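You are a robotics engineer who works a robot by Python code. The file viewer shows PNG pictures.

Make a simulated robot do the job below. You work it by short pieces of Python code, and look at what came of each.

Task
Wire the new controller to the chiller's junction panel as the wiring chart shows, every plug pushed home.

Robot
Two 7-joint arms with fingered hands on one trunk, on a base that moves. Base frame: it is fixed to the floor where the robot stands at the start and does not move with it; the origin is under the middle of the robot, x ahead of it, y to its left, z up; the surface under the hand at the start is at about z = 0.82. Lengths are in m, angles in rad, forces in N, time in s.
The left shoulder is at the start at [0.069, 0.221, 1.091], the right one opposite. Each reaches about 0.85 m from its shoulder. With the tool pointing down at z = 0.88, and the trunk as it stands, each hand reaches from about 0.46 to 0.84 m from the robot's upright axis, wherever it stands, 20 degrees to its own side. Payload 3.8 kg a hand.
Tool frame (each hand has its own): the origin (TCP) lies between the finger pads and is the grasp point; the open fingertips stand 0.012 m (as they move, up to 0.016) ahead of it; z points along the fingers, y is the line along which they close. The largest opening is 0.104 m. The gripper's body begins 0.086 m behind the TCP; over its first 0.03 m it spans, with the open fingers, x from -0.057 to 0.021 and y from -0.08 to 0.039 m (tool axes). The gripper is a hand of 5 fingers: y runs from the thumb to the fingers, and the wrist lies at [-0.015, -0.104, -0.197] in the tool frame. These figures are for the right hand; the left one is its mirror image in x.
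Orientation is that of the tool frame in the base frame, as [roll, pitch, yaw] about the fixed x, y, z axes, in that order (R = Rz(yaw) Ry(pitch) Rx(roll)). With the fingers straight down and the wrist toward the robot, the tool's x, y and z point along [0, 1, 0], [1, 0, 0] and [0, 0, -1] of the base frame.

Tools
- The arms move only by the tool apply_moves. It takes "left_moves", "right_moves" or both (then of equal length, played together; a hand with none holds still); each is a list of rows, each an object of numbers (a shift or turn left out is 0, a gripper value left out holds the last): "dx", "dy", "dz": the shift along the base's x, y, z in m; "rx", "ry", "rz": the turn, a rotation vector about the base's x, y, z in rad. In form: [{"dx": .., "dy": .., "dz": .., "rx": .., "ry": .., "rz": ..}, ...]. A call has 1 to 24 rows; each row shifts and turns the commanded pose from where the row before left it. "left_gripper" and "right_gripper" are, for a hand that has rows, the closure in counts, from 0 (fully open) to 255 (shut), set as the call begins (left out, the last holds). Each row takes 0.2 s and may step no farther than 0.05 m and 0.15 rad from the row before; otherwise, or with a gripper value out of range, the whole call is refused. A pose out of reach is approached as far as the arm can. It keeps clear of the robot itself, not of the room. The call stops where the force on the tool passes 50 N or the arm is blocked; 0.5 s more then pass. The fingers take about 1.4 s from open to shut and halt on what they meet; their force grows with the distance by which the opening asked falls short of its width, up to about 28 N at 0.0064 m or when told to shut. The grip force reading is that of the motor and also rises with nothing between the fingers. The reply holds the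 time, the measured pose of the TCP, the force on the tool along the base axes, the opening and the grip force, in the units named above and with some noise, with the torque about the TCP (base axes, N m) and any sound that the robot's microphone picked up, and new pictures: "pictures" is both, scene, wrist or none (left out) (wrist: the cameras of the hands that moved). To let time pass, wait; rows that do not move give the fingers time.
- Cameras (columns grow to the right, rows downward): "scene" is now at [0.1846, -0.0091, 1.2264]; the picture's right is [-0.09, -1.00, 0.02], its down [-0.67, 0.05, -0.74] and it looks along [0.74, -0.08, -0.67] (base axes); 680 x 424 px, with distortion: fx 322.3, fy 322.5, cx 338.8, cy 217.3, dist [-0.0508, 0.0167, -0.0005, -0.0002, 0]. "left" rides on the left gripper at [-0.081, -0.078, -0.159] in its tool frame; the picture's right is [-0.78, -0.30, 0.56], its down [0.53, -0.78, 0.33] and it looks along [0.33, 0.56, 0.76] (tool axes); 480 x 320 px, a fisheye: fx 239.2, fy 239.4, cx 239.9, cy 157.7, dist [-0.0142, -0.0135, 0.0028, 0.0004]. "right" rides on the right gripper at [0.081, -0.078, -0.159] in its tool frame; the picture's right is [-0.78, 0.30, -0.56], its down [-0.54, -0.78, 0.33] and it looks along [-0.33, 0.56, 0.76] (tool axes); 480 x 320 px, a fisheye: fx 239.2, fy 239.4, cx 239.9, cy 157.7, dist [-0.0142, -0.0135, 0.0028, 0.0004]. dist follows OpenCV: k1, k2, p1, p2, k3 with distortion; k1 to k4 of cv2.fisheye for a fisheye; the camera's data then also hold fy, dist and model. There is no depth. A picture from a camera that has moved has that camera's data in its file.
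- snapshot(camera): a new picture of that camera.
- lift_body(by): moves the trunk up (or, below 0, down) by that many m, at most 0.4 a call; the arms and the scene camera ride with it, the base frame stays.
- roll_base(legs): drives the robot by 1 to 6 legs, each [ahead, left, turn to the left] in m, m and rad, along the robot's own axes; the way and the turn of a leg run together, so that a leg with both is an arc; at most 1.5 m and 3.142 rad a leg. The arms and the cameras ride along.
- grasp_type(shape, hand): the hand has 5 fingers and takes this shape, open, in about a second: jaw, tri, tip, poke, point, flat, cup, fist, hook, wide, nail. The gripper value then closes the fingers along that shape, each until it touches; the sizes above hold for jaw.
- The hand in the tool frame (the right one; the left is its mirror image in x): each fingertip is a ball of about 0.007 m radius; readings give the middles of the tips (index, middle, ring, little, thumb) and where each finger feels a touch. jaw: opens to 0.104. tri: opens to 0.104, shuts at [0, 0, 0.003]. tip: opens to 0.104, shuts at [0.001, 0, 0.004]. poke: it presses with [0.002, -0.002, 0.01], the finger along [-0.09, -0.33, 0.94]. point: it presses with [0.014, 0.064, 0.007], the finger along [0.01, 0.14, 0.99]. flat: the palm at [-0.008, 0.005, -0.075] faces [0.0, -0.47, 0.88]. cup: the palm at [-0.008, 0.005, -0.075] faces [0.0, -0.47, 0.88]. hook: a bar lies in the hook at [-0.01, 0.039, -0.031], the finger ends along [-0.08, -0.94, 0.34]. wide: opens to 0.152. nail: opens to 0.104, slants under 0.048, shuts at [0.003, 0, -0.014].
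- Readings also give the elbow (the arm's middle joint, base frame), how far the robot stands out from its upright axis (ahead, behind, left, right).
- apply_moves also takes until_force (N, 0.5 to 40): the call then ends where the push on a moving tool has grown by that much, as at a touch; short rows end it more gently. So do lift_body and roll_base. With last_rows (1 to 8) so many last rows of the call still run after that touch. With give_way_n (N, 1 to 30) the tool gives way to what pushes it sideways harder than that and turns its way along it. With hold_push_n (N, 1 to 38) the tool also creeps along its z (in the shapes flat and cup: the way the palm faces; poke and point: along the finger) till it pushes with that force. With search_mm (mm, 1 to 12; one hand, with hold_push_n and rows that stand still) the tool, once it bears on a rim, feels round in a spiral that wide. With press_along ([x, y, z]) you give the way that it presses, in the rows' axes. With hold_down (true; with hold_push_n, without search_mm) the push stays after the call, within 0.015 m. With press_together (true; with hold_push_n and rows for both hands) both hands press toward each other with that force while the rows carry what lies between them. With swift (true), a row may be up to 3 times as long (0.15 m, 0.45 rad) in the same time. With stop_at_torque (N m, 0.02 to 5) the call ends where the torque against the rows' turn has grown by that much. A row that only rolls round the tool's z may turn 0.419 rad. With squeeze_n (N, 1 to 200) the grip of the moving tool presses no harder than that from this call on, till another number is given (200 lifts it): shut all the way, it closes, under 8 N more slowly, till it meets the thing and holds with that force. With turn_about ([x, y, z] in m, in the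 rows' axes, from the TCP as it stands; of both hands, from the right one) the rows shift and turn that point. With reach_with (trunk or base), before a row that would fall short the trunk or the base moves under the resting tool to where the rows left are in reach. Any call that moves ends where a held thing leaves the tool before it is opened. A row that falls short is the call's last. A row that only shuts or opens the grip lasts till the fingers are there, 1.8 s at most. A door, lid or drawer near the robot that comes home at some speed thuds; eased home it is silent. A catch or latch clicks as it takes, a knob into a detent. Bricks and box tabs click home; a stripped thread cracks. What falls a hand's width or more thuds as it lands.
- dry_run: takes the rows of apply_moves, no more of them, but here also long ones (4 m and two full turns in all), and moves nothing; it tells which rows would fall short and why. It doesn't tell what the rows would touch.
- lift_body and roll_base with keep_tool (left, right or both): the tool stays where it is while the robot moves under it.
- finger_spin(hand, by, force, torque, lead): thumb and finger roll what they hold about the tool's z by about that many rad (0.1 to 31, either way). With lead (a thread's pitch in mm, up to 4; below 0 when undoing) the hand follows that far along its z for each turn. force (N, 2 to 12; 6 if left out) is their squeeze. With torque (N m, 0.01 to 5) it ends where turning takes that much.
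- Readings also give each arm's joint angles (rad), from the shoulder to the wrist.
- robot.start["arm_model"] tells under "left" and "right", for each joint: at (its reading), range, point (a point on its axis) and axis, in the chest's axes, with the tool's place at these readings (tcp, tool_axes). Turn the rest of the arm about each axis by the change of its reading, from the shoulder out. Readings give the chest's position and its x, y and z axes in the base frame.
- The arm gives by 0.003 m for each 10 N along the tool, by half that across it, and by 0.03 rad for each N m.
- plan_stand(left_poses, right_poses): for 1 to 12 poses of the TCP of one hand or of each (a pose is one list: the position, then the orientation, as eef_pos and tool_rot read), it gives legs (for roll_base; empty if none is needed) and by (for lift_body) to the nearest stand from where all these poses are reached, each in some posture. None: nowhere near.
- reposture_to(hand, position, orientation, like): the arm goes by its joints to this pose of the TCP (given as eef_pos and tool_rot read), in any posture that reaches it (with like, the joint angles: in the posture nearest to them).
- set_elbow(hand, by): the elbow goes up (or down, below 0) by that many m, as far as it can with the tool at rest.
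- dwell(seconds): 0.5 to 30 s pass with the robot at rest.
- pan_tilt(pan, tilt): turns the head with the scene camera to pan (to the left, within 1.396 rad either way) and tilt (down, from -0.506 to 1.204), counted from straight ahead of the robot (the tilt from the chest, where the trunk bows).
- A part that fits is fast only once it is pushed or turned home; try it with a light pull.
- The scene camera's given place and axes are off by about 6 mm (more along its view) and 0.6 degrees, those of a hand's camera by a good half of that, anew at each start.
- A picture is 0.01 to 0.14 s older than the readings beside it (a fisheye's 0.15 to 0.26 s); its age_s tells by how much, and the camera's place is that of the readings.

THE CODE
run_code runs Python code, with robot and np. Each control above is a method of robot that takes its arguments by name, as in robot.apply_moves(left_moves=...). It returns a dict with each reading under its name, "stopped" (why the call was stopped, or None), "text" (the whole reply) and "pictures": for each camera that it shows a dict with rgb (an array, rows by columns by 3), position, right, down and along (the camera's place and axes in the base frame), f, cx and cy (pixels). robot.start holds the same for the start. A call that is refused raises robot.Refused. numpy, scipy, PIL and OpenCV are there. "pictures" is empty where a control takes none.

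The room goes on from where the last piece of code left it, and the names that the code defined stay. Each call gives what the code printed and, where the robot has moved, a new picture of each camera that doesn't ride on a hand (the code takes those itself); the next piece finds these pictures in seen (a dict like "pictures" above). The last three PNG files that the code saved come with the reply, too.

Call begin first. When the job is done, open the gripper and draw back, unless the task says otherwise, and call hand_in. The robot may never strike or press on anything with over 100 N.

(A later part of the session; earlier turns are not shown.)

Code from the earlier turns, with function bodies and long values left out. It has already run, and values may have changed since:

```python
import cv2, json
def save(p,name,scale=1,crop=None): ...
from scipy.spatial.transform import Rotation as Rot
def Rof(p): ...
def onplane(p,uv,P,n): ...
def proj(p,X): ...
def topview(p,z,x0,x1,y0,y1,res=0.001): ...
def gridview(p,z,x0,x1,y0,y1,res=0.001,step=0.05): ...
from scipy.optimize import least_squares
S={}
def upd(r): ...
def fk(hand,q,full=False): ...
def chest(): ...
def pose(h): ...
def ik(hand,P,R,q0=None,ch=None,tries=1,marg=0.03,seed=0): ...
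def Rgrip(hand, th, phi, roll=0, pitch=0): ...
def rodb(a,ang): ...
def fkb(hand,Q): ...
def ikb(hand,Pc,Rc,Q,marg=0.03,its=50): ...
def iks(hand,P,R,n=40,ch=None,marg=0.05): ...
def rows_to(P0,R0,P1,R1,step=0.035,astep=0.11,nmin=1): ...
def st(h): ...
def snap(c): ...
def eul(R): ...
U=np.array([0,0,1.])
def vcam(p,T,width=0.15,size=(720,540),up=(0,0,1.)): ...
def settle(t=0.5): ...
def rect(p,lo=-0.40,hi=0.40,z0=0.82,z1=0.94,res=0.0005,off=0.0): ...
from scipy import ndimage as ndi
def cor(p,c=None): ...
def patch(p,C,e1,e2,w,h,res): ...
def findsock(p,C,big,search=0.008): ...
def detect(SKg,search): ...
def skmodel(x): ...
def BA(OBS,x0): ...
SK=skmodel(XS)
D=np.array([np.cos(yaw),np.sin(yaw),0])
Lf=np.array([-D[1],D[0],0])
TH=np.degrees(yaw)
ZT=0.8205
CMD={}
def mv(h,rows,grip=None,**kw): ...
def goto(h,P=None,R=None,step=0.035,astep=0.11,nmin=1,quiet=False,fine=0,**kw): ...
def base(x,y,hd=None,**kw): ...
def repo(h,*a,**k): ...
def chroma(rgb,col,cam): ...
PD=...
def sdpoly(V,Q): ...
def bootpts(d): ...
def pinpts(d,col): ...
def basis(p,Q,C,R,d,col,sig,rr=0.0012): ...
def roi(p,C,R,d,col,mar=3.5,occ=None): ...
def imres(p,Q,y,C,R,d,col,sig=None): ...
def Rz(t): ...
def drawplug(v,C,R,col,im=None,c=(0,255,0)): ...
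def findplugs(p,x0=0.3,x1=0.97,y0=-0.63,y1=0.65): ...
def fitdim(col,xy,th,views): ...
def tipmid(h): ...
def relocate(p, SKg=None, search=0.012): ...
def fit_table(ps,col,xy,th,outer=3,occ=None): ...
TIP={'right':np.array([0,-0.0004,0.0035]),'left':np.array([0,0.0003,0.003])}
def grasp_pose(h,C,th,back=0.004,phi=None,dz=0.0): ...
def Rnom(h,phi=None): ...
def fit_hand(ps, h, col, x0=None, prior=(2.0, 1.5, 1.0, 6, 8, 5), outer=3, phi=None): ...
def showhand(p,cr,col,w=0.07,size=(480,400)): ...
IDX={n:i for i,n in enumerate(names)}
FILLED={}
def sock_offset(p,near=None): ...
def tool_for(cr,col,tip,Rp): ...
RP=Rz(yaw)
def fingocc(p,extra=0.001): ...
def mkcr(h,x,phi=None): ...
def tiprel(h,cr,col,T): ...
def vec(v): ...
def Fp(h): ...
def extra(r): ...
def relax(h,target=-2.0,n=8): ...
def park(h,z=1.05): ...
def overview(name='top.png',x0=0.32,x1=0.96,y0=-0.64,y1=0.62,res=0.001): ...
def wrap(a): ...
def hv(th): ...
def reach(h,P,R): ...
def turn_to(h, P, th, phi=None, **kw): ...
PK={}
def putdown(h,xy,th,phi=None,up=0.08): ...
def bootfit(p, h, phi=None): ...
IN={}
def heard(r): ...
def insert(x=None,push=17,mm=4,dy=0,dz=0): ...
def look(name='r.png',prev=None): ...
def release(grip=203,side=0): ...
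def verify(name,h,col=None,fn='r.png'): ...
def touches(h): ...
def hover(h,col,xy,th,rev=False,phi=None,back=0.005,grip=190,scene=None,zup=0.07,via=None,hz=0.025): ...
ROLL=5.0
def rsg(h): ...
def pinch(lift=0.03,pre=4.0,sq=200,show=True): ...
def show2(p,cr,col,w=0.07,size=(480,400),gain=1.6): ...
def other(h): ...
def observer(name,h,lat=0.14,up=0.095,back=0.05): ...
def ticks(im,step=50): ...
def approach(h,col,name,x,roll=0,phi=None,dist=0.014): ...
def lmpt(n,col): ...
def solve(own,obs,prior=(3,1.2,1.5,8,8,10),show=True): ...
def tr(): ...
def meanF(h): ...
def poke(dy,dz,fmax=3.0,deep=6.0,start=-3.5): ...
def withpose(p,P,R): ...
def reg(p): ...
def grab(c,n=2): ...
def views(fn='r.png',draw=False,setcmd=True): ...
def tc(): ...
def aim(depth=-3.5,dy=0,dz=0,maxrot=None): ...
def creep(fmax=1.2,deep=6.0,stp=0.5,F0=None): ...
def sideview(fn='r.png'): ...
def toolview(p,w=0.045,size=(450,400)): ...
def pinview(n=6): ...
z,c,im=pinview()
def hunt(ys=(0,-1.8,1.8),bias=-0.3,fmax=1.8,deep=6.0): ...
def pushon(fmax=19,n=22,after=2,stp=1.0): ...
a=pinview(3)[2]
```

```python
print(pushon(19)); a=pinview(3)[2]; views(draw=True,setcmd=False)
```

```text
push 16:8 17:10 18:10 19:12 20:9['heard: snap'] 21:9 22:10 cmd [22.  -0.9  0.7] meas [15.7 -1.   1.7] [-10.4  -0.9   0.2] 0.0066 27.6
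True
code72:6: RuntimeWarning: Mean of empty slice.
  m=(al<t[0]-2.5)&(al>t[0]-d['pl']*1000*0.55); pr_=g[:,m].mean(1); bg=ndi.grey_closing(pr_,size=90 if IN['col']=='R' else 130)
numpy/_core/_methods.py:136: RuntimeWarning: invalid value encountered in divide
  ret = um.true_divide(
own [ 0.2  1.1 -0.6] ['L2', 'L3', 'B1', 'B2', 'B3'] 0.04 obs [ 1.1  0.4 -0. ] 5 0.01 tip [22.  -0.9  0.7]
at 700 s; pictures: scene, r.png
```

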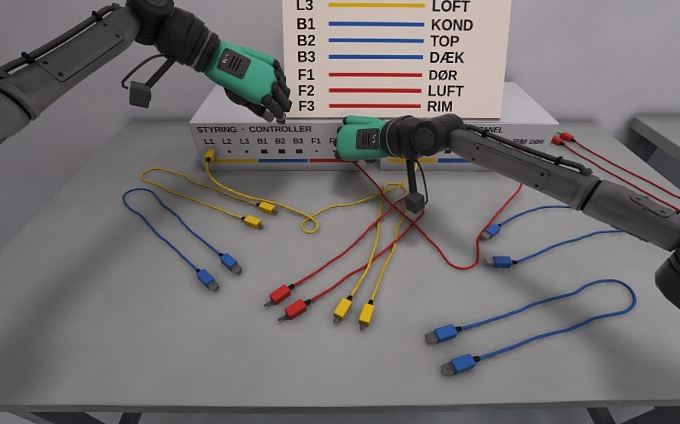

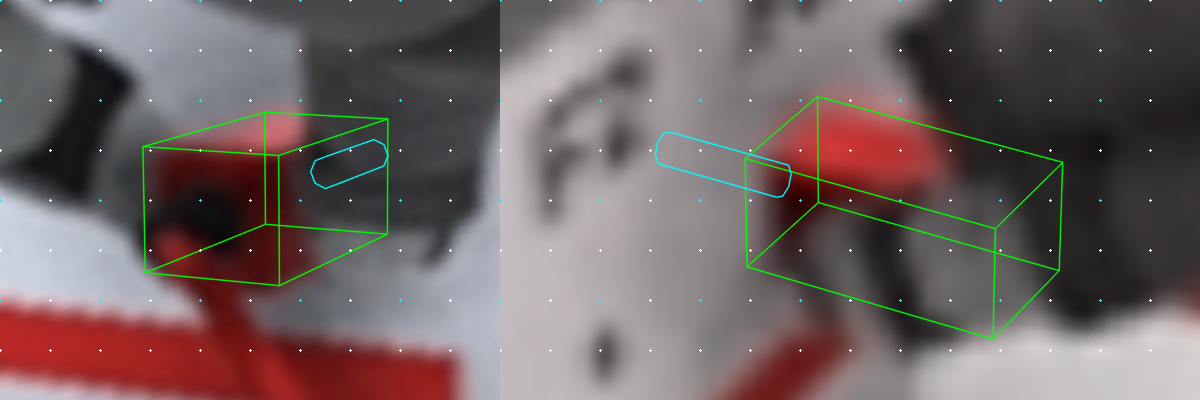

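```python
def seat(f=14):
    h=IN['h']
    for k in range(6):
        if Fp(h)[0]<-f: break
        mv(h,[vec(D*0.001),{},{}])
def fitgap(ps,name,col):
    j=IDX[name]; d=PD[col]; C0=SK[j]-D*d['L']/2; Rr=lambda z:RP@Rot.from_euler('xyz',z[1:4],degrees=True).as_matrix()
    Cc=lambda z:SK[j]-D*z[0]*.001-Rr(z)[:,0]*d['L']/2
    rs=[roi(p,C0,RP,d,col,4) for p in ps]
    for k,p in enumerate(ps):   # leave out the colour bar
        Q,y=rs[k]; z=onplane(p,Q,SK[j],D)[:,2]-SK[j][2]; m=~((z<-0.0135)&(z>-0.029)); rs[k]=(Q[m],y[m])
    f=lambda z:np.r_[np.concatenate([imres(p,Q,y,Cc(z),Rr(z),d,col) for p,(Q,y) in zip(ps,rs)]),0.25*z[1:]/[10,1.5,1.5]]
    st_=np.array([.05,.3,.2,.2]); s=least_squares(f,np.zeros(4),jac=lambda z:np.array([(f(z+e)-f(z-e))/(2*e.sum()) for e in np.diag(st_)]).T,loss='soft_l1',f_scale=0.15,max_nfev=10,x_scale=st_)
    return s.x
def verify(name,fn='r.png'):
    j=IDX[name]; col=FILLED[name]; ps=[reg(cor(grab(c,3)))[0] for c in (IN['h'],other(IN['h']))]; C=SK[j]-D*PD[col]['L']/2; ims=[]
    for p in ps:
        v=vcam(p,C,0.08,(400,300)); ims.append(drawplug(v,C,RP,col,np.clip(v['rgb']*(200/np.percentile(v['rgb'],97)),0,255).astype(np.uint8)))
    print('gap fit',name,fitgap(ps,name,col).round(1)); save(np.hstack(ims),fn)
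seat(); release(); verify('F3'); park('left'); park('right'); psc=overview(x0=0.35,x1=0.92,y0=-0.45,y1=0.55)
for o in findplugs(psc,x1=0.77): print(o[0],np.round(o[1:],3))
```

```text
released [ 0.1 -1.2  0.5] [0.3 0.7 0. ]
gap fit F3 [-0.2 -4.7  0.7  2. ]
Y [  0.69    0.217 840.   ]
Y [  0.651   0.24  580.   ]
Y [  0.47   0.09 472.  ]
Y [  0.46    0.058 446.   ]
R [  0.497   0.179 502.   ]
R [  0.472   0.156 477.   ]
B [  0.608  -0.182 426.   ]
B [  0.564   0.266 408.   ]
B [  0.538  -0.169 484.   ]
B [  0.534   0.296 398.   ]
B [  0.426  -0.043 430.   ]
B [  0.385  -0.053 410.   ]
at 717 s; pictures: scene, r.png, top.png
```

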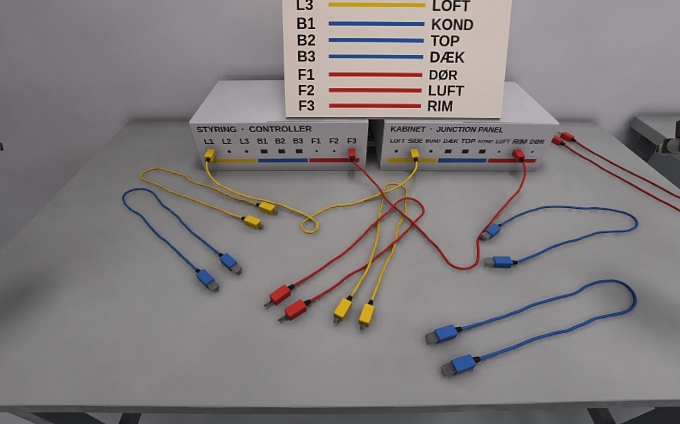

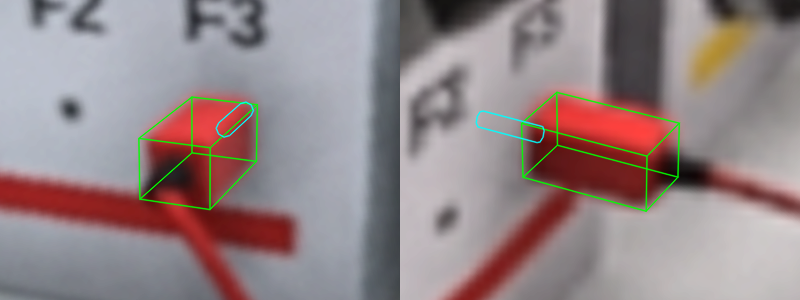

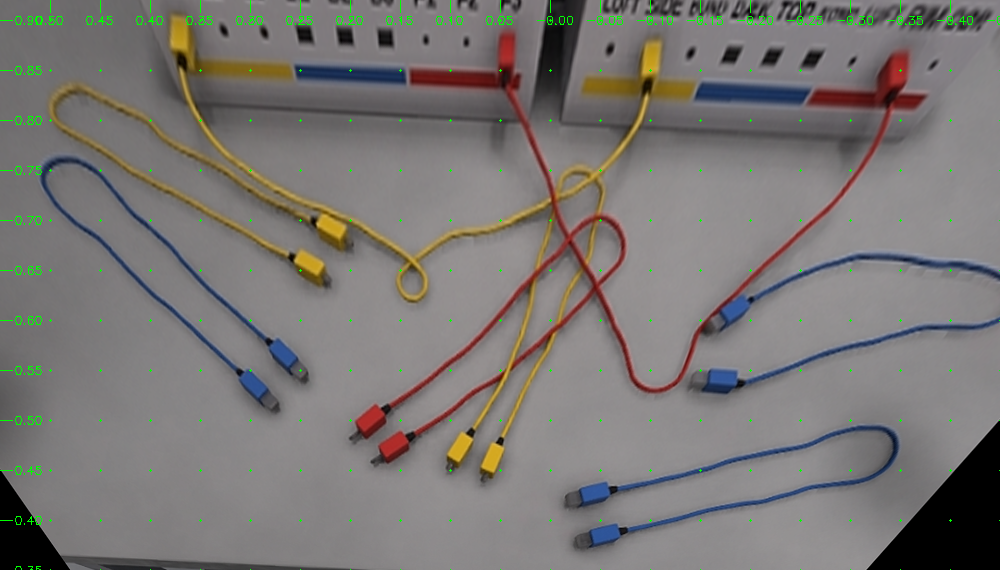

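```python
a=upd(robot.pan_tilt(pan=1.0,tilt=0.35))['pictures']['scene']; b=upd(robot.pan_tilt(pan=-1.0,tilt=0.35))['pictures']['scene']
upd(robot.pan_tilt(pan=0,tilt=0.55)); save(np.hstack([a['rgb'],b['rgb']]),'s1.png'); print(S['stands out'])
for b_y in (0.3,0.38,0.44):
    ch=(np.array([0.06+0.049*b_y+0.03,b_y,1.099]),chest()[1])
    for xy in ((0.651,0.24),(0.688,0.217),(0.564,0.266),(0.534,0.296)):
        th=-122 if xy[0]>0.6 else -134
        Q,_=iks('right',*grasp_pose('right',[*xy,0],th),ch=ch); Q=Q[Q[:,5]<0]; print(b_y,xy,len(Q),Q[np.argmax(Q[:,5])].round(2) if len(Q) else '')
```

```text
[0.489, 0.359, 0.568, 0.571]
0.3 (0.651, 0.24) 0 
0.3 (0.688, 0.217) 0 
0.3 (0.564, 0.266) 0 
0.3 (0.534, 0.296) 0 
0.38 (0.651, 0.24) 10 [ 1.83 -0.05 -2.04  1.    1.14 -1.85  1.24]
0.38 (0.688, 0.217) 10 [ 1.79 -0.1  -2.08  0.78  1.12 -1.75  1.11]
0.38 (0.564, 0.266) 2 [ 1.94 -0.07 -2.14  1.23  1.49 -1.96  1.61]
0.38 (0.534, 0.296) 2 [ 1.98 -0.14 -2.16  1.28  1.61 -1.96  1.71]
0.44 (0.651, 0.24) 10 [ 0.87 -0.35 -0.24  1.2  -1.13 -1.8   0.27]
0.44 (0.688, 0.217) 10 [ 1.01 -0.35 -0.13  1.   -1.14 -1.7   0.3 ]
0.44 (0.564, 0.266) 2 [ 1.96  0.13 -2.13  1.42  1.4  -1.95  1.62]
0.44 (0.534, 0.296) 2 [ 2.01  0.05 -2.16  1.48  1.53 -1.94  1.73]
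at 723 s; pictures: scene, s1.png
```

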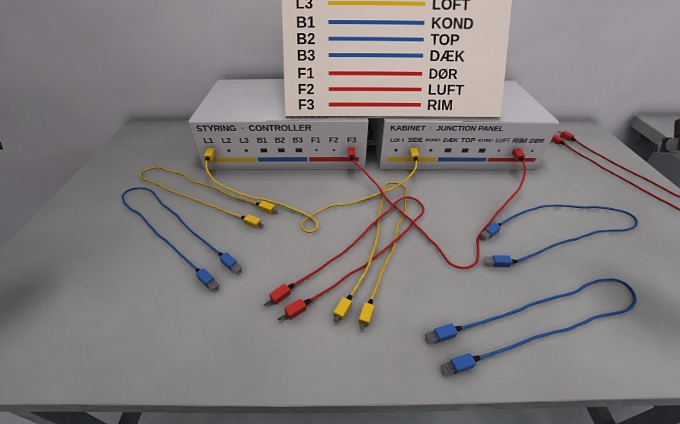

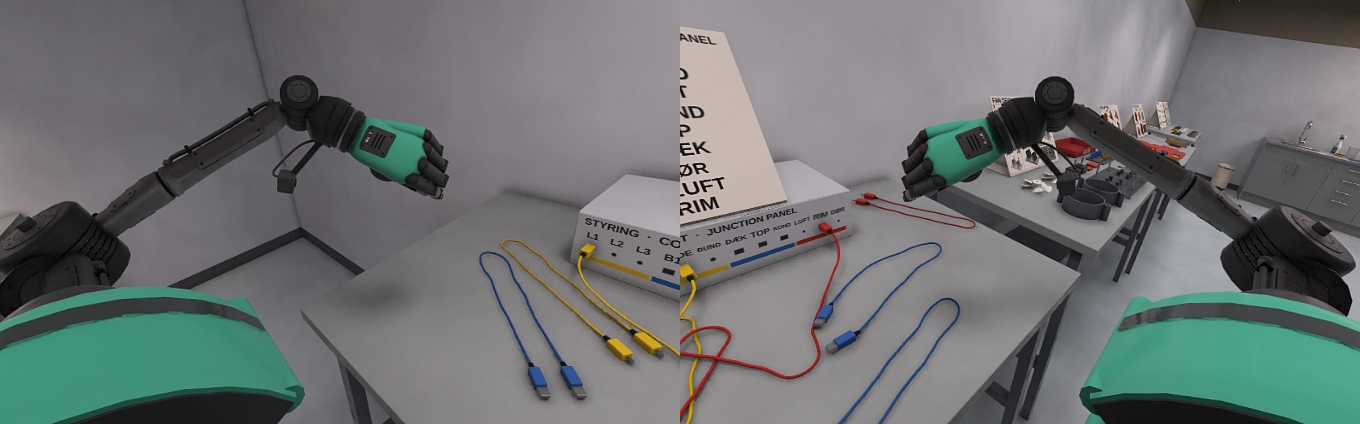

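```python
def sweep(h,pts,th=None,zc=0.0083,phi=45):
    th=TH if th is None else th; R=Rgrip(h,th,phi,ROLL*rsg(h)*0.5); Ps=[np.r_[p,ZT+zc]-R@TIP[h] for p in pts]
    turn_to(h,Ps[0]+U*0.06,th,phi,grip=238); goto(h,Ps[0]+U*0.006,R,step=0.012,until_force=4)
    r=mv(h,[dict(dz=-0.001)]*10,until_force=2); z=CMD[h][0][2]+0.0005; print('sweep z',round((z-Ps[0][2])*1e3,1))
    for P in Ps[1:]:
        r=goto(h,np.r_[P[:2],z],R,step=0.006,quiet=True)
        if r['stopped']: print(r['stopped']); break
    goto(h,pose(h)[0]+U*0.06,step=0.015,quiet=True)
sweep('left',[(0.655,0.178),(0.70,0.172),(0.735,0.19)]); park('left')
base(0.06+0.049*0.38,0.38); psc=overview(x0=0.40,x1=0.92,y0=-0.2,y1=0.6)
for o in findplugs(psc,x1=0.77,y0=0): print(o[0],np.round(o[1:],3))
print(relocate(psc,search=0.004))
```

```text
sweep z 1.4
base [0.0795, 0.3849, -0.069] None
Y [  0.689   0.216 885.   ]
Y [  0.65    0.238 629.   ]
Y [  0.47    0.088 478.   ]
Y [  0.46    0.056 504.   ]
R [  0.499   0.176 421.   ]
R [  0.473   0.153 419.   ]
B [  0.564   0.263 412.   ]
B [  0.533   0.292 409.   ]
(array([ 0.0003,  0.0002,  0.    , -0.0002]), 10, np.float64(0.03216274296047016))
at 742 s; pictures: scene, top.png
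```

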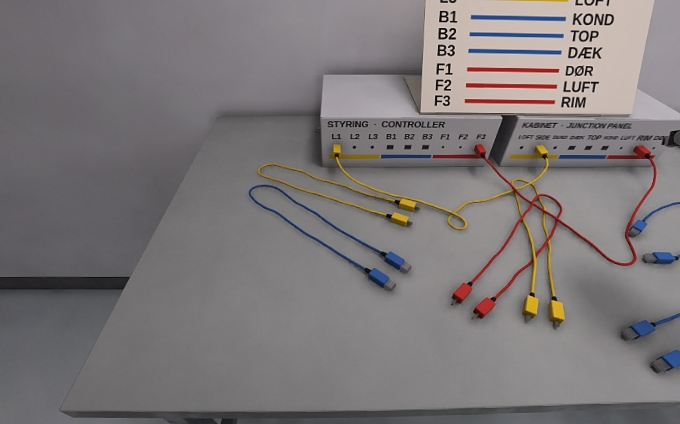

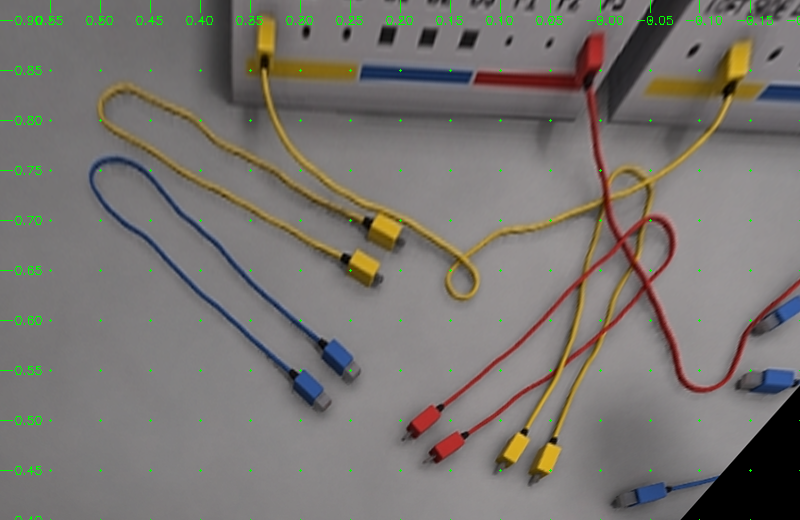

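```python
def pinch(lift=0.03,pre=4.0,sq=200,show=True):
    h,col=PK['h'],PK['col']; th=PK['th']+180*PK['rev']; P,R=grasp_pose(h,PK['C'],th,PK['back'],PK['phi'])
    R=Rgrip(h,th,PK['phi'],ROLL*rsg(h)); lf=np.cross(U,hv(th)); P=P+lf*0.001*rsg(h)
    CMD[h]=PK['toolw']
    r=goto(h,P+U*0.015,R,step=0.01,quiet=True); r=goto(h,P+U*0.004,R,step=0.004,until_force=5,quiet=True)
    if r['stopped'] and pose(h)[0][2]>P[2]+0.006: print('met something'); st(h); return False
    r=mv(h,[{}]*8,hold_push_n=pre,press_along=[0,0,-1],hold_down=True); z1=pose(h)[0][2]-P[2]; F1=Fp(h)[2]
    if F1<2: r=mv(h,[{}]*6,hold_push_n=pre,press_along=[0,0,-1],hold_down=True); z1=pose(h)[0][2]-P[2]; F1=Fp(h)[2]
    pa=cor(grab(h,2))
    r=mv(h,[{}]*7,grip=255,hold_push_n=pre,press_along=[0,0,-1],squeeze_n=sq); z2=pose(h)[0][2]-P[2]; pb=cor(grab(h,2))
    P1,R1=pose(h); along=(PK['C']-P1-R1@TIP[h])@hv(th)*1000-4
    print('pressed %.1f (%.1f N) closed %.1f (%.1f N) along %.1f'%(z1*1e3,F1,z2*1e3,Fp(h)[2],along),heard(r))
    r=goto(h,pose(h)[0]+U*lift,step=0.008,quiet=True); settle(); st(h); pc=cor(grab(h,3)); print(touches(h))
    PK.update(along=along,pa=pa,pb=pb,pc=pc)
    PK['ims2']=[np.clip(vcam(p,p['tool'][0],0.07,(360,320))['rgb']*1.5,0,255).astype(np.uint8) for p in(pa,pb,pc)]
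    return S[h+'_finger_force']>8 and S[h+'_finger_gap']>0.003
_hover=hover
def hover(h,*a,**k):
    ims=_hover(h,*a,**k); PK['toolw']=grab(h,1)['tool']; return ims
ims=hover('right','Y',(0.650,0.238),-122,scene=psc); save(np.hstack(ims),'r.png')
```

```text
goto right stopped: None err [ 0.0051  0.0017 -0.0004] 0.005 F [-0.4, 0.1, 0.7]
scene [0.6494 0.2382] -121.6 0.046 wrist [0.6459 0.2416] -119.4 0.038
right [0.656  0.2471 0.8549] q [ 1.75 -0.01 -1.82  1.02  0.92 -1.96  1.16] F [0.1, -0.7, -0.7] gap 0.0272 gf 0.1 elbow [0.4261, 0.1654, 1.0783]
at 749 s; pictures: scene, r.png
```

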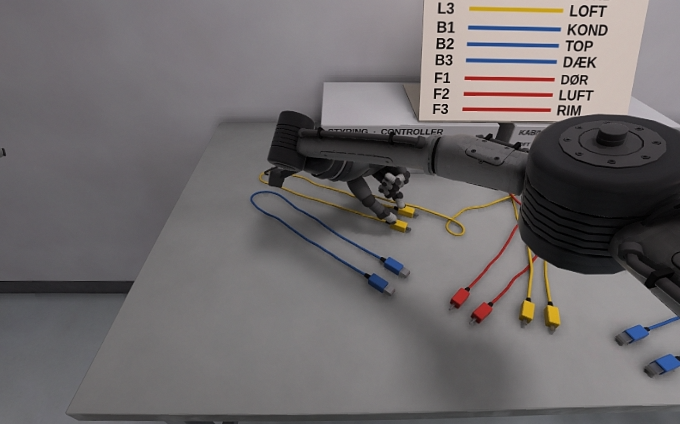

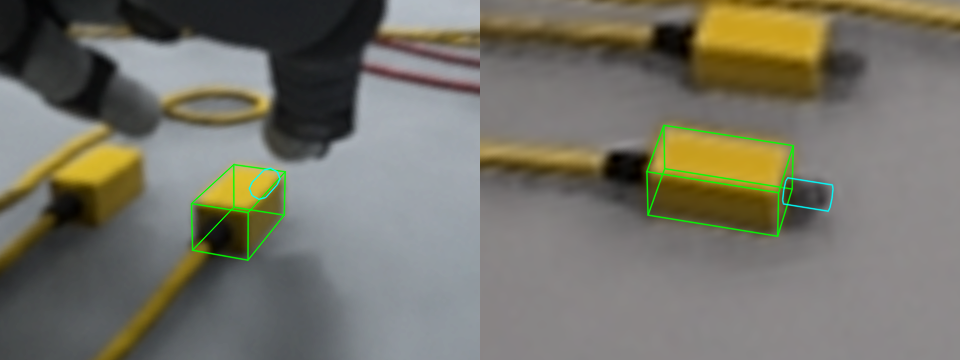

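```python
def bgo(y,dx=0.0): return base(0.06+0.049*y+dx,y)
def approach(h,col,name,x=None,roll=0,phi=None,dist=0.012,lat=0.14):
    if x is None: x=[PK['along']-1.0,-1.8 if h=='right' else 0.5,1.0,-ROLL*rsg(h),0,0]
    j=IDX[name]; cr=mkcr(h,x,phi); Rp=RP@Rot.from_euler('x',roll,degrees=True).as_matrix(); CMD.pop(h,None)
    P,R=tool_for(cr,col,SK[j]-D*dist,Rp)
    r=turn_to(h,P-D*0.06+U*0.05,TH,phi,step=0.02)
    if r['stopped']: print(r['stopped']); return None
    goto(h,P-D*0.015+U*0.025,R,step=0.02,until_force=6); goto(h,P,R,step=0.01,until_force=6)
    IN.update(h=h,col=col,name=name,cr=cr,Rp=Rp,phi=phi,x=np.array(x,float),dz=0)
    observer(name,h,lat); st(h); views(draw=True)
h='right'; ok=pinch(0.03); save(np.hstack(PK['ims2']),'r2.png')
if ok:
    goto(h,pose(h)[0]+[0,0,0.07],step=0.02); turn_to(h,[0.68,0.17,0.95],-20,step=0.02); bgo(0.1); st(h)
    approach(h,'Y','BUND',roll=8)
```

```text
pressed 1.1 (4.1 N) closed -0.6 (4.2 N) along -0.2 []
right [0.6513 0.2454 0.8581] q [ 1.75  0.01 -1.83  1.12  0.86 -2.    1.23] F [-0.2, 0.4, -0.9] gap 0.0084 gf 12.3 elbow [0.4262, 0.1595, 1.0753]
['right_touch: [[0.0009, 0.0072, 0.0041], -, -, -, [-0.001, -0.0068, 0.0035]]']
base [0.0676, 0.1001, -0.072] None
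right [ 0.6637 -0.1143  0.9471] q [ 2.3   1.02 -2.14  1.98  1.18 -0.48 -0.32] F [0.0, -0.3, -0.1] gap 0.0096 gf 12.3 elbow [0.2598, -0.3728, 1.1612]
right [ 0.7563 -0.1061  0.8755] q [ 1.6   0.85 -1.57  1.34  2.42 -0.5  -1.92] F [0.0, 0.0, 0.1] gap 0.0086 gf 12.6 elbow [0.3144, -0.3392, 1.0512]
own [ 0.3 -0.6  0. ] ['B3', 'F1', 'DAEK', 'TOP'] 0.02 obs [1.1 0.1 0.2] 4 0.01 tip [-12.1   2.6   0.6]
at 782 s; pictures: scene, r2.png, r.png
```

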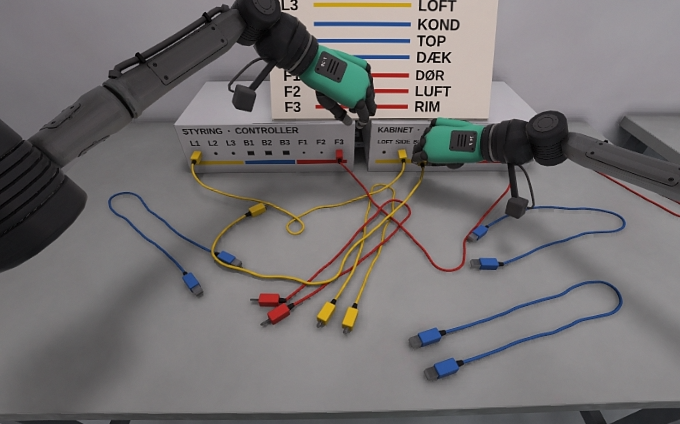

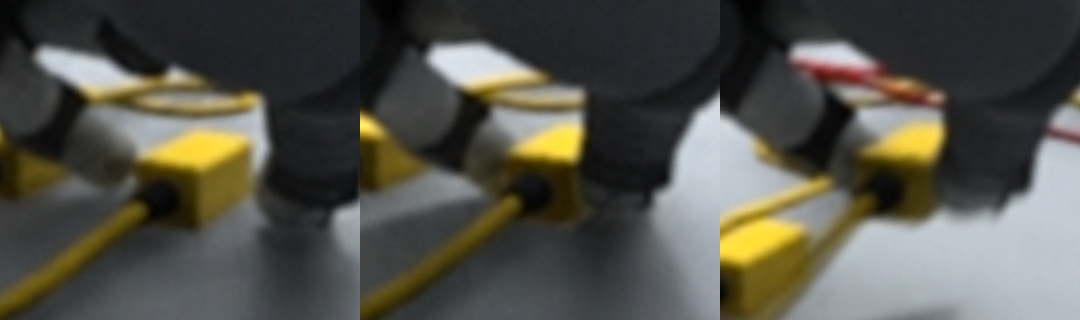

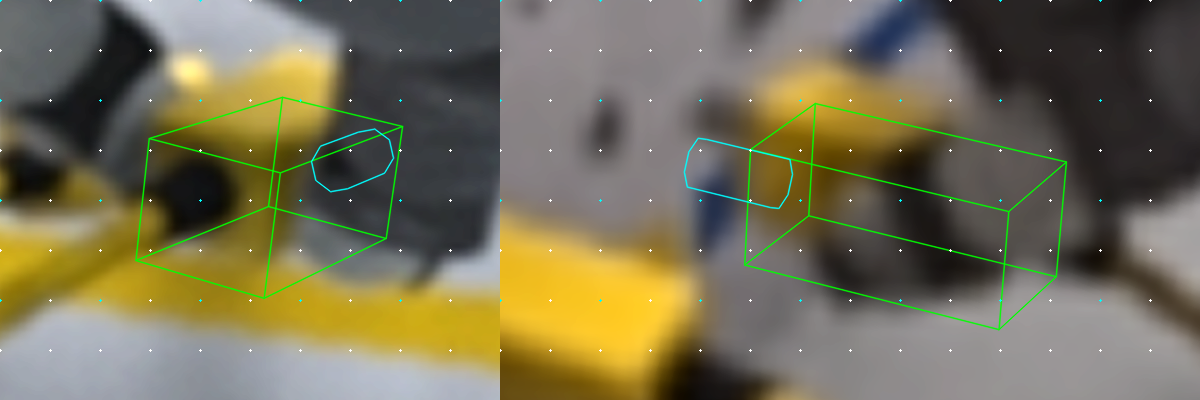

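```python
def solve(own,obs,prior=(3,1.2,2.0,8,8,5),show=False):
    h,col=IN['h'],IN['col']; P,R=IN['toolw']; x0=IN['x'].copy(); xp=np.array([x0[0],-1.8 if h=='right' else 0.5,2.0,-ROLL*rsg(h),0,0])
    def f(z):
        c,r=mkcr(h,z[:6],IN['phi']); out=[]
        for k,(lms,du,sg) in enumerate(((own,0,5.),(obs,500,5.))):
            for n,uv in lms.items():
                X=P+R@(c+r@lmpt(n,col))+(z[6:9]*0.001 if k==1 else 0)
                out.append((proj(IN['v'][k],X)[0]-[uv[0]-du,uv[1]])/(uv[2] if len(uv)>2 else sg))
        e=z[:6]-xp; e[1]-=np.radians(z[5])*(z[0]+4); e[2]+=np.radians(z[4])*(z[0]+4)
        return np.r_[np.concatenate(out),e/np.array(prior),z[6:9]/[1.3,0.6,0.6]]
    s=least_squares(f,np.r_[x0,0,0,0],loss='soft_l1'); IN['x']=s.x[:6]; IN['cr']=mkcr(h,s.x[:6],IN['phi'])
    print('x',s.x.round(1),'max res',np.abs(s.fun[:-9]).max().round(1),'tip',tc().round(1))
solve(dict(boot=(140,222,10),base=(195,193),blt=(158,108,7),brt=(283,135,8),brd=(270,255,8),flt=(283,50,8)),dict(flt=(748,105),fld=(748,215,8),frt=(815,62,8),tip=(695,118,5)))
aim(-5); views(draw=True); z,c,im=pinview(); print(z,c); save(im,'r2.png',1.3)
```

```text
x [-1.1 -1.1  4.9 -5.1 -3.3 -0.   0.5 -0.   0.1] max res 2.1 tip [-12.1   2.1   5.8]
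own [0.4 0.8 1.2] ['B3', 'F1', 'TOP'] 0.03 obs [1.1 0.1 0.2] 3 0.01 tip [-3.7  0.4  1.7]
2.0786063957491674 28.181335
at 784 s; pictures: scene, r.png, r2.png
```

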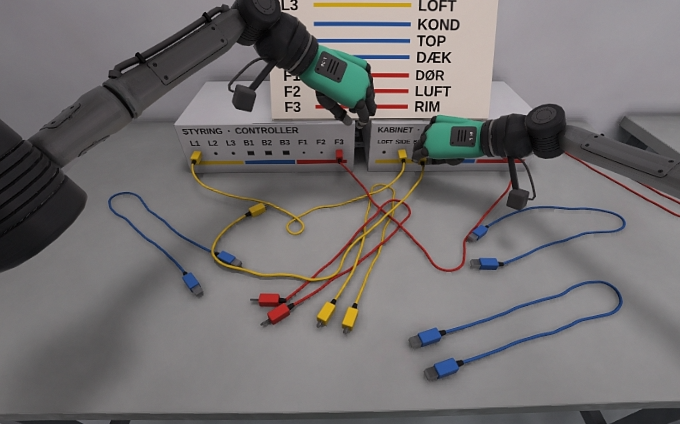

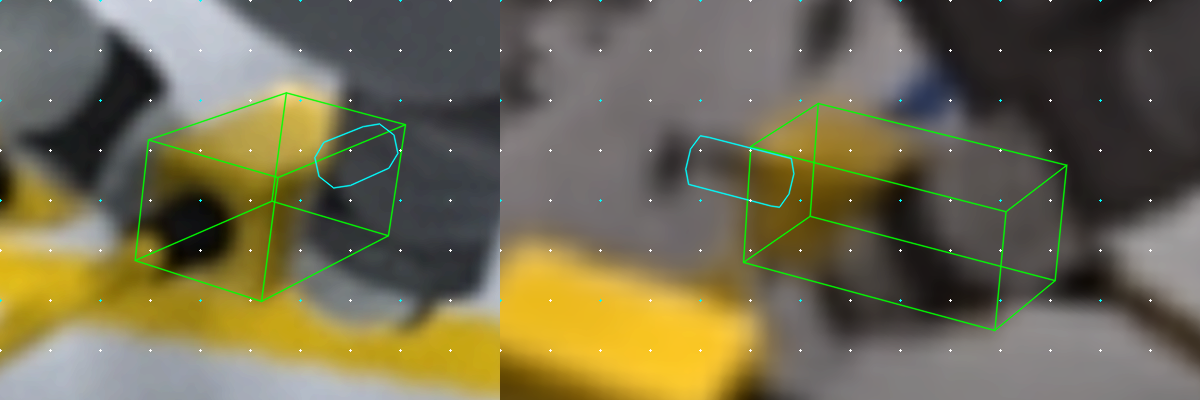

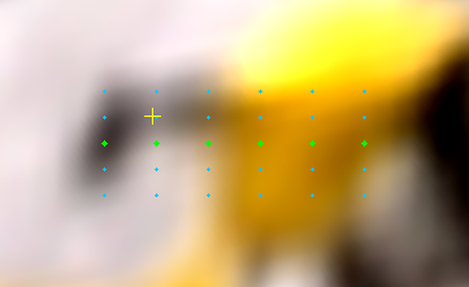

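```python
def pinview(n=6):
    h,j,d=IN['h'],IDX[IN['name']],PD[IN['col']]; q2,o2,_=reg(cor(grab(other(h),n))); t=tc()
    C=SK[j]+Lf*t[1]*.001-D*0.010; res=0.0001; im,X,ok=patch(q2,C,-D*rsg(h),-U,0.018,0.011,res)
    g=im.mean(2); al=(X[0]-SK[j])@D*1000; zz=(X[:,0]-SK[j])@U*1000; z=0; dk=np.zeros(1)
    m=(al<min(t[0]-1.5,-2.5))&(al>t[0]-d['pl']*1000*0.5)
    if m.any():
        pr_=g[:,m].mean(1); bg=ndi.grey_closing(pr_,size=90 if IN['col']=='R' else 130)
        dk=bg-pr_; dk[np.abs(zz)>7]=0; w=np.clip(dk-0.5*dk.max(),0,None); z=(w*zz).sum()/max(w.sum(),1e-6)
    lo,hi=np.percentile(g,[2,98]); o=np.clip((im-lo)/(hi-lo)*255,0,255).astype(np.uint8).copy()
    for zv in (-4,-2,0,2,4):
        v=int(np.argmin(np.abs(zz-zv)))
        for a in range(0,-24,-4): cv2.circle(o,(int(np.argmin(np.abs(al-a))),v),1 if zv else 2,(0,255,0) if zv==0 else (0,200,255),-1)
    if m.any(): cv2.drawMarker(o,(int(np.argmin(np.abs(al-t[0]))),int(np.argmin(np.abs(zz-z)))),(255,0,255),cv2.MARKER_CROSS,12,1)
    return z,dk.max(),o
def tryin(dy=0,dz=0,fmax=3.0,deep=7.5):
    aim(-4,dy,dz); settle(); z,c,im=pinview(); print('pin z',round(z,1),round(c)); creep(fmax,deep,0.75); im2=pinview(3)[2]
    save(np.hstack([im,im2]),'r.png',1.2); return tc()[0]
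tryin(0,-0.8)
```

```text
pin z 0.3 33
creep 2.8:0.1 3.5:0.8 4.3:0.2 5.0:0.8 5.8:1.3 6.5:0.5 7.3:0.7 8.0:1.7 tip [ 8.  -0.  -0.8] F [-1.7  2.3 -0.7]
at 807 s; pictures: scene, r.png
```

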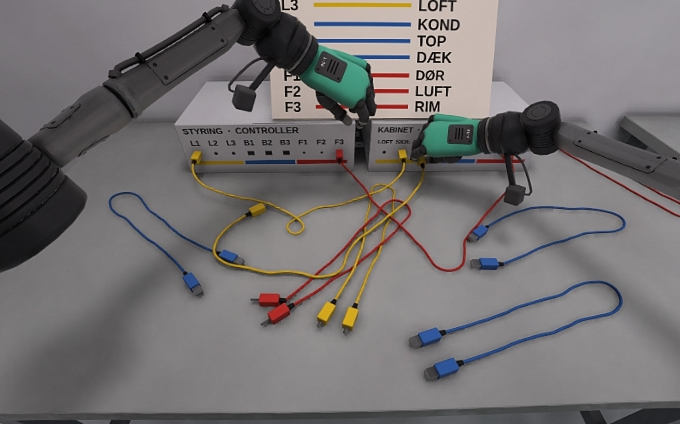

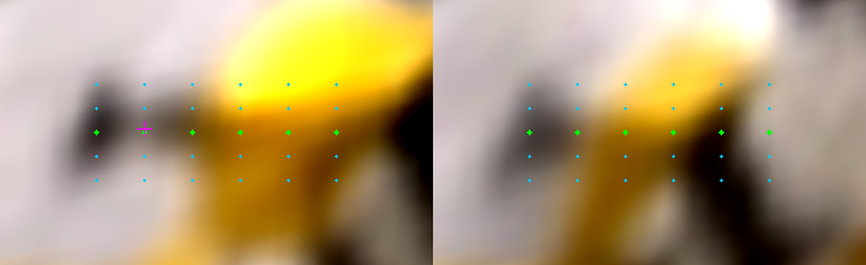

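```python
print(touches(h)); st(h); views(draw=True,setcmd=False)
```

```text
['right_touch: [[0.0012, 0.0063, 0.0035], -, -, -, [0.001, -0.0094, 0.0022]]']
right [ 0.7736 -0.1089  0.8674] q [ 1.59  0.76 -1.54  1.16  2.43 -0.62 -1.92] F [-1.8, 2.8, -0.8] gap 0.0079 gf 28.1 elbow [0.3333, -0.3205, 1.0456]
own [ 0.6 -0.1  1.3] ['B3', 'TOP'] 0.01 obs [1.1 0.1 0.2] 3 0.02 tip [ 8.  -0.  -0.8]
at 808 s; pictures: scene, r.png
```

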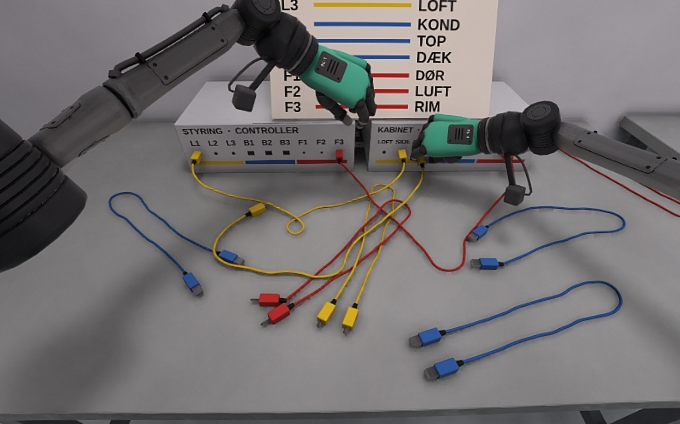

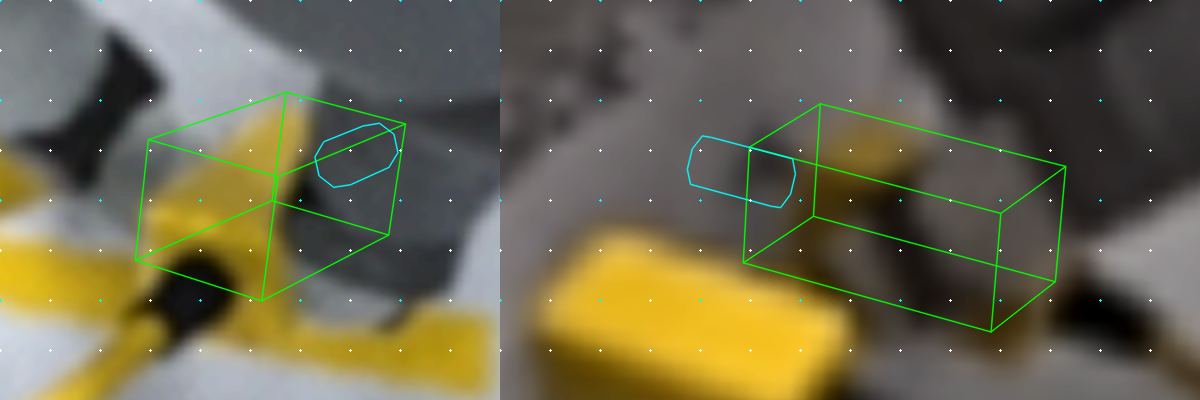

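```python
solve(dict(boot=(160,335,10),base=(200,292),blt=(147,203,7),brt=(272,232,8),brd=(265,345,10),flt=(293,95,8)),dict(flt=(815,160,8),fld=(795,270,10),frt=(880,125,10),boot=(1160,330,8),base=(1065,305,8)),prior=(6,2,3,10,20,8),show=True)
P,R=IN['toolw']; cr=IN['cr']; print('tip',RP.T@(P+R@(cr[0]+cr[1][:,0]*0.0233)-IN['T'])*1e3,'axis',RP.T@R@cr[1][:,0])
```

```text
x [ -4.2  -3.6   2.3  -4.2 -13.2   1.5  -1.3   0.1  -0.3] max res 1.8 tip [ 4.4 -2.3  0.4]
tip [ 2.8892 -1.4948 -0.6231] axis [ 0.9857 -0.0124  0.168 ]
at 808 s; pictures: none, as the robot has not moved
```

```python
IN['x']=np.array([-4.2,-3.4,2.3,-4.2,4,1.0]); IN['cr']=mkcr(h,IN['x']); print(tc()); aim(4.2,-0.8,0.3); print(meanF(h)); 
print(pushon(7)); views(draw=True,setcmd=False)
```

```text
[ 4.5676 -0.6198 -6.4423]
[-1.0255  1.5218 -3.51  ]
push 5:2 6:5 7:7 8:7 9:9 cmd [ 9.2 -0.4 -1.2] meas [ 4.2 -0.9 -4.4] [-8.9 -0.7 -4.8] 0.0068 28.1
False
own [0.1 0.8 1. ] ['B3', 'TOP'] 0.01 obs [ 0.8  0.  -0.2] 3 0.02 tip [ 9.2 -0.4 -1.2]
at 814 s; pictures: scene, r.png
```

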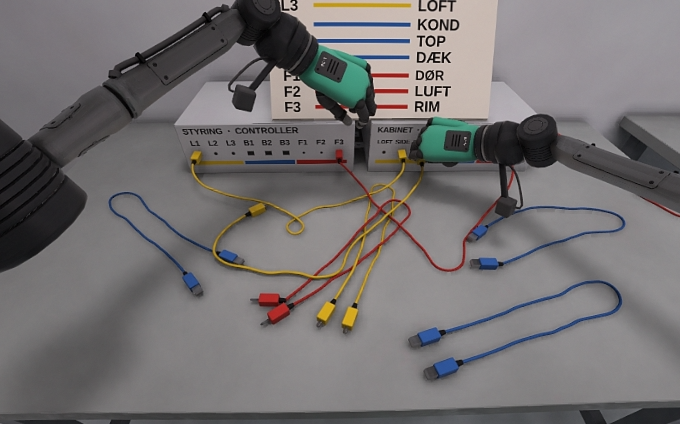

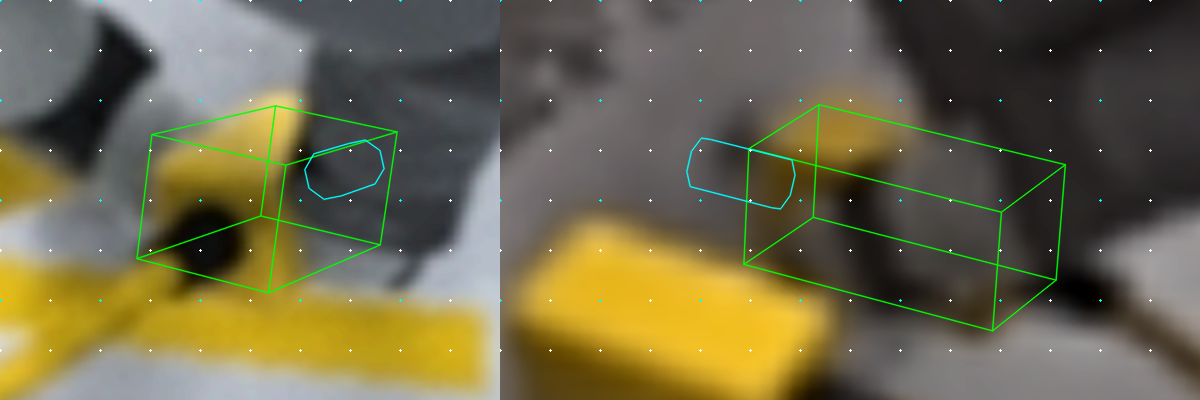

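```python
mv(h,[vec(-D*0.002)]*2+[{}]); print(meanF(h))
mv(h,[{}]*5,grip=255,squeeze_n=4); print(meanF(h),S['right_finger_force'],S['right_finger_gap'],tr())
mv(h,[vec(U*0.0005)]*2+[{}]*2); print(meanF(h),tr())
views(draw=True,setcmd=False)
```

```text
[-3.251  -2.7219 -2.84  ]
[-0.4103  0.6107  0.62  ] 3.2 0.0092 [ 3.6001 -1.4144 -2.2563]
[-0.1114  0.8456 -0.03  ] [ 3.5886 -1.2863 -2.4334]
own [-0.2  0.3  0.1] ['B3', 'F1'] 0.07 obs [ 0.6 -0.2 -0.1] 3 0.01 tip [ 5.2 -0.4 -0.2]
at 820 s; pictures: scene, r.png
```

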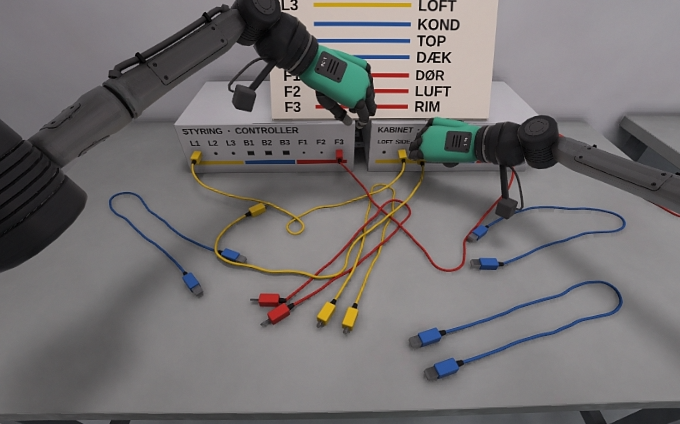

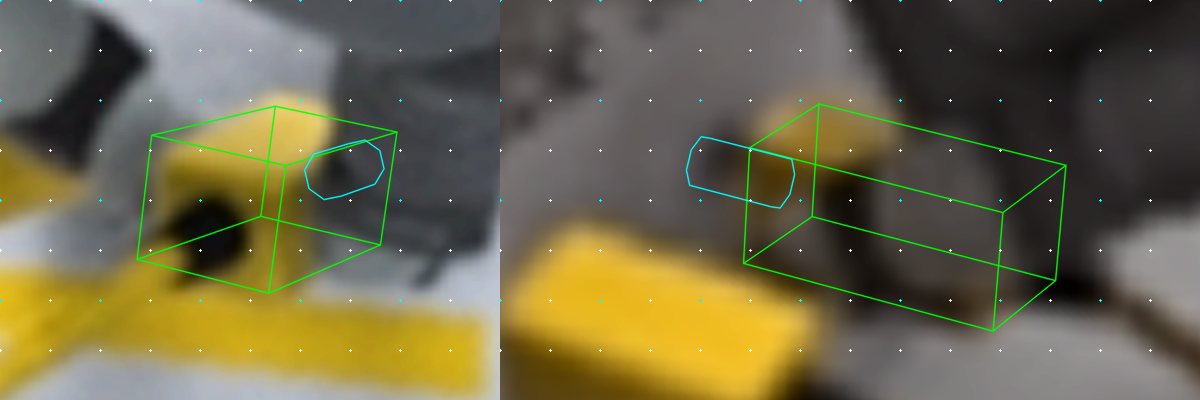

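```python
mv(h,[vec(U*0.0007)]*2+[{}]); print(meanF(h)); pushon(2.5,n=6)
mv(h,[{}]*5,grip=255,squeeze_n=22); print(meanF(h),S['right_finger_force'])
print(pushon(18)); views(draw=True,setcmd=False)
```

```text
[-0.6765  0.1171 -0.38  ]
push 6:2 7:2 8:2 9:3 cmd [ 9.2 -0.4  1.1] meas [ 7.2 -1.7 -0.3] [-2.9  0.4  0.7] 0.0086 4.4
[-2.515  -0.9839 -0.18  ] 22.2
push 10:3 11:5 12:5 13:7 14:8 15:10 16:12 17:12 18:9 19:10['heard: snap'] 20:10 21:13 cmd [21.2 -0.2  1.2] meas [14.8 -0.4  0.7] [-12.6  -0.2   0.8] 0.0074 21.9
True
own [-0.1  0.1  0.4] ['B3', 'TOP'] 0.01 obs [ 0.3  0.1 -0.4] 3 0.01 tip [21.2 -0.2  1.2]
at 836 s; pictures: scene, r.png
```

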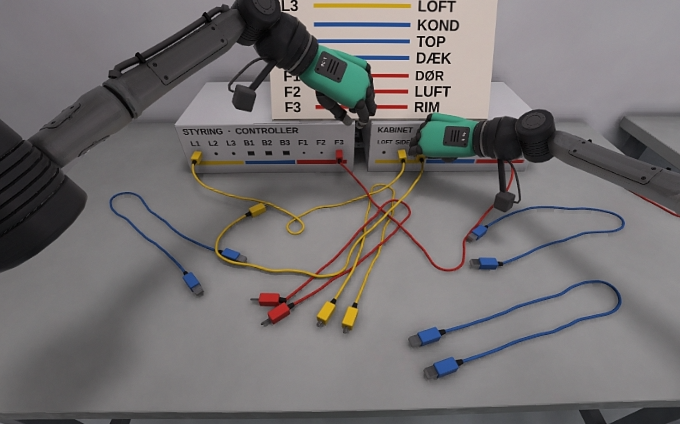

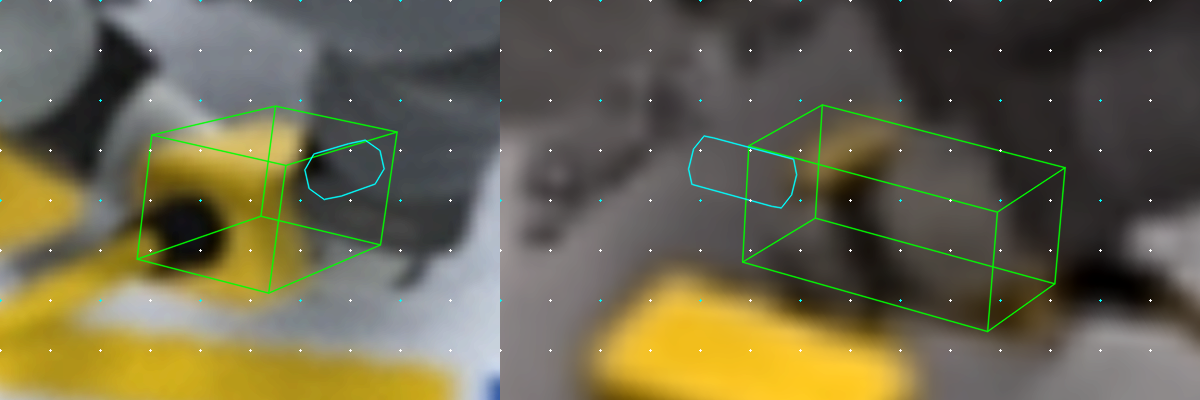

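```python
release(205,side=-1); verify('BUND'); park('left'); park('right'); bgo(0.2); psc=overview(x0=0.35,x1=0.92,y0=-0.3,y1=0.55)
for o in findplugs(psc,x1=0.77): print(o[0],np.round(o[1:],3))
```

```text
released [-0.   0.1  0.9] [-0.7 -1.1 -0.2]
gap fit BUND [ 0.2  1.  -0.   2.9]
base [0.0672, 0.2016, -0.073] None
Y [  0.689   0.208 773.   ]
Y [  0.47   0.09 452.  ]
Y [  0.46    0.057 437.   ]
R [  0.494   0.17  474.   ]
R [  0.473   0.155 464.   ]
B [  0.608  -0.183 425.   ]
B [  0.582   0.239 384.   ]
B [  0.538  -0.17  515.   ]
B [  0.534   0.291 400.   ]
B [  0.426  -0.044 418.   ]
B [  0.385  -0.054 411.   ]
at 852 s; pictures: scene, r.png, top.png
```

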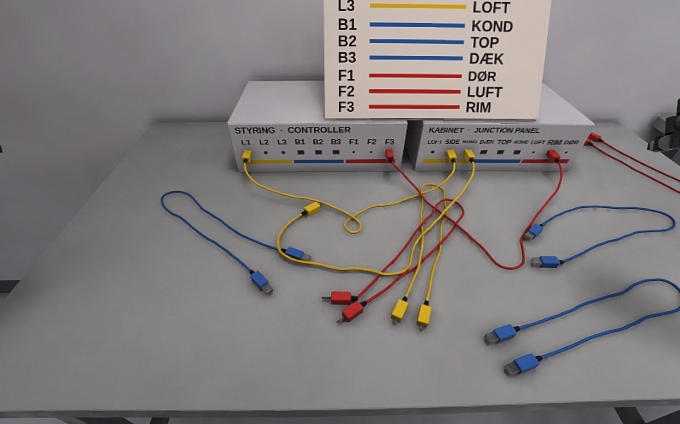

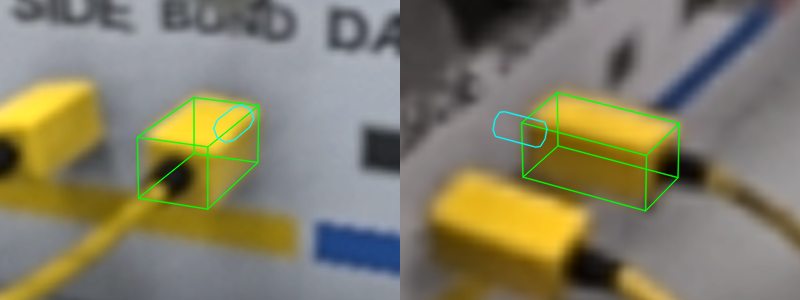

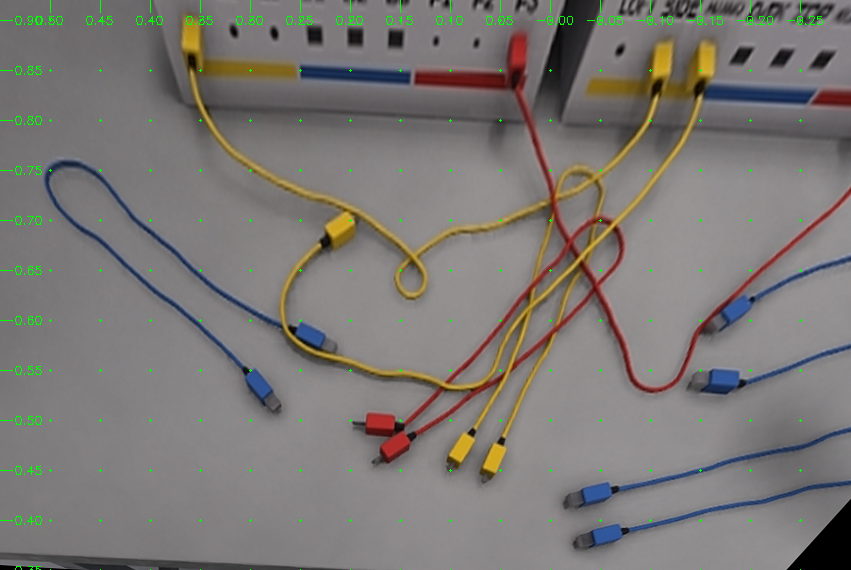

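```python
bgo(0.36); psc=cor(grab('scene',2)); CMD.clear()
ims=hover('right','Y',(0.688,0.209),-50,scene=psc); save(np.hstack(ims),'r.png')
```

```text
base [0.0798, 0.362, -0.076] None
scene [0.6879 0.2091] -53.4 0.182 wrist [0.6889 0.2066] -50.8 0.137
right [0.6849 0.2142 0.8562] q [ 1.67  0.63 -1.69  1.86  0.44 -1.25  0.5 ] F [-0.8, 0.6, 0.3] gap 0.0235 gf 0.1 elbow [0.3693, -0.0292, 1.0597]
at 860 s; pictures: scene, r.png
```

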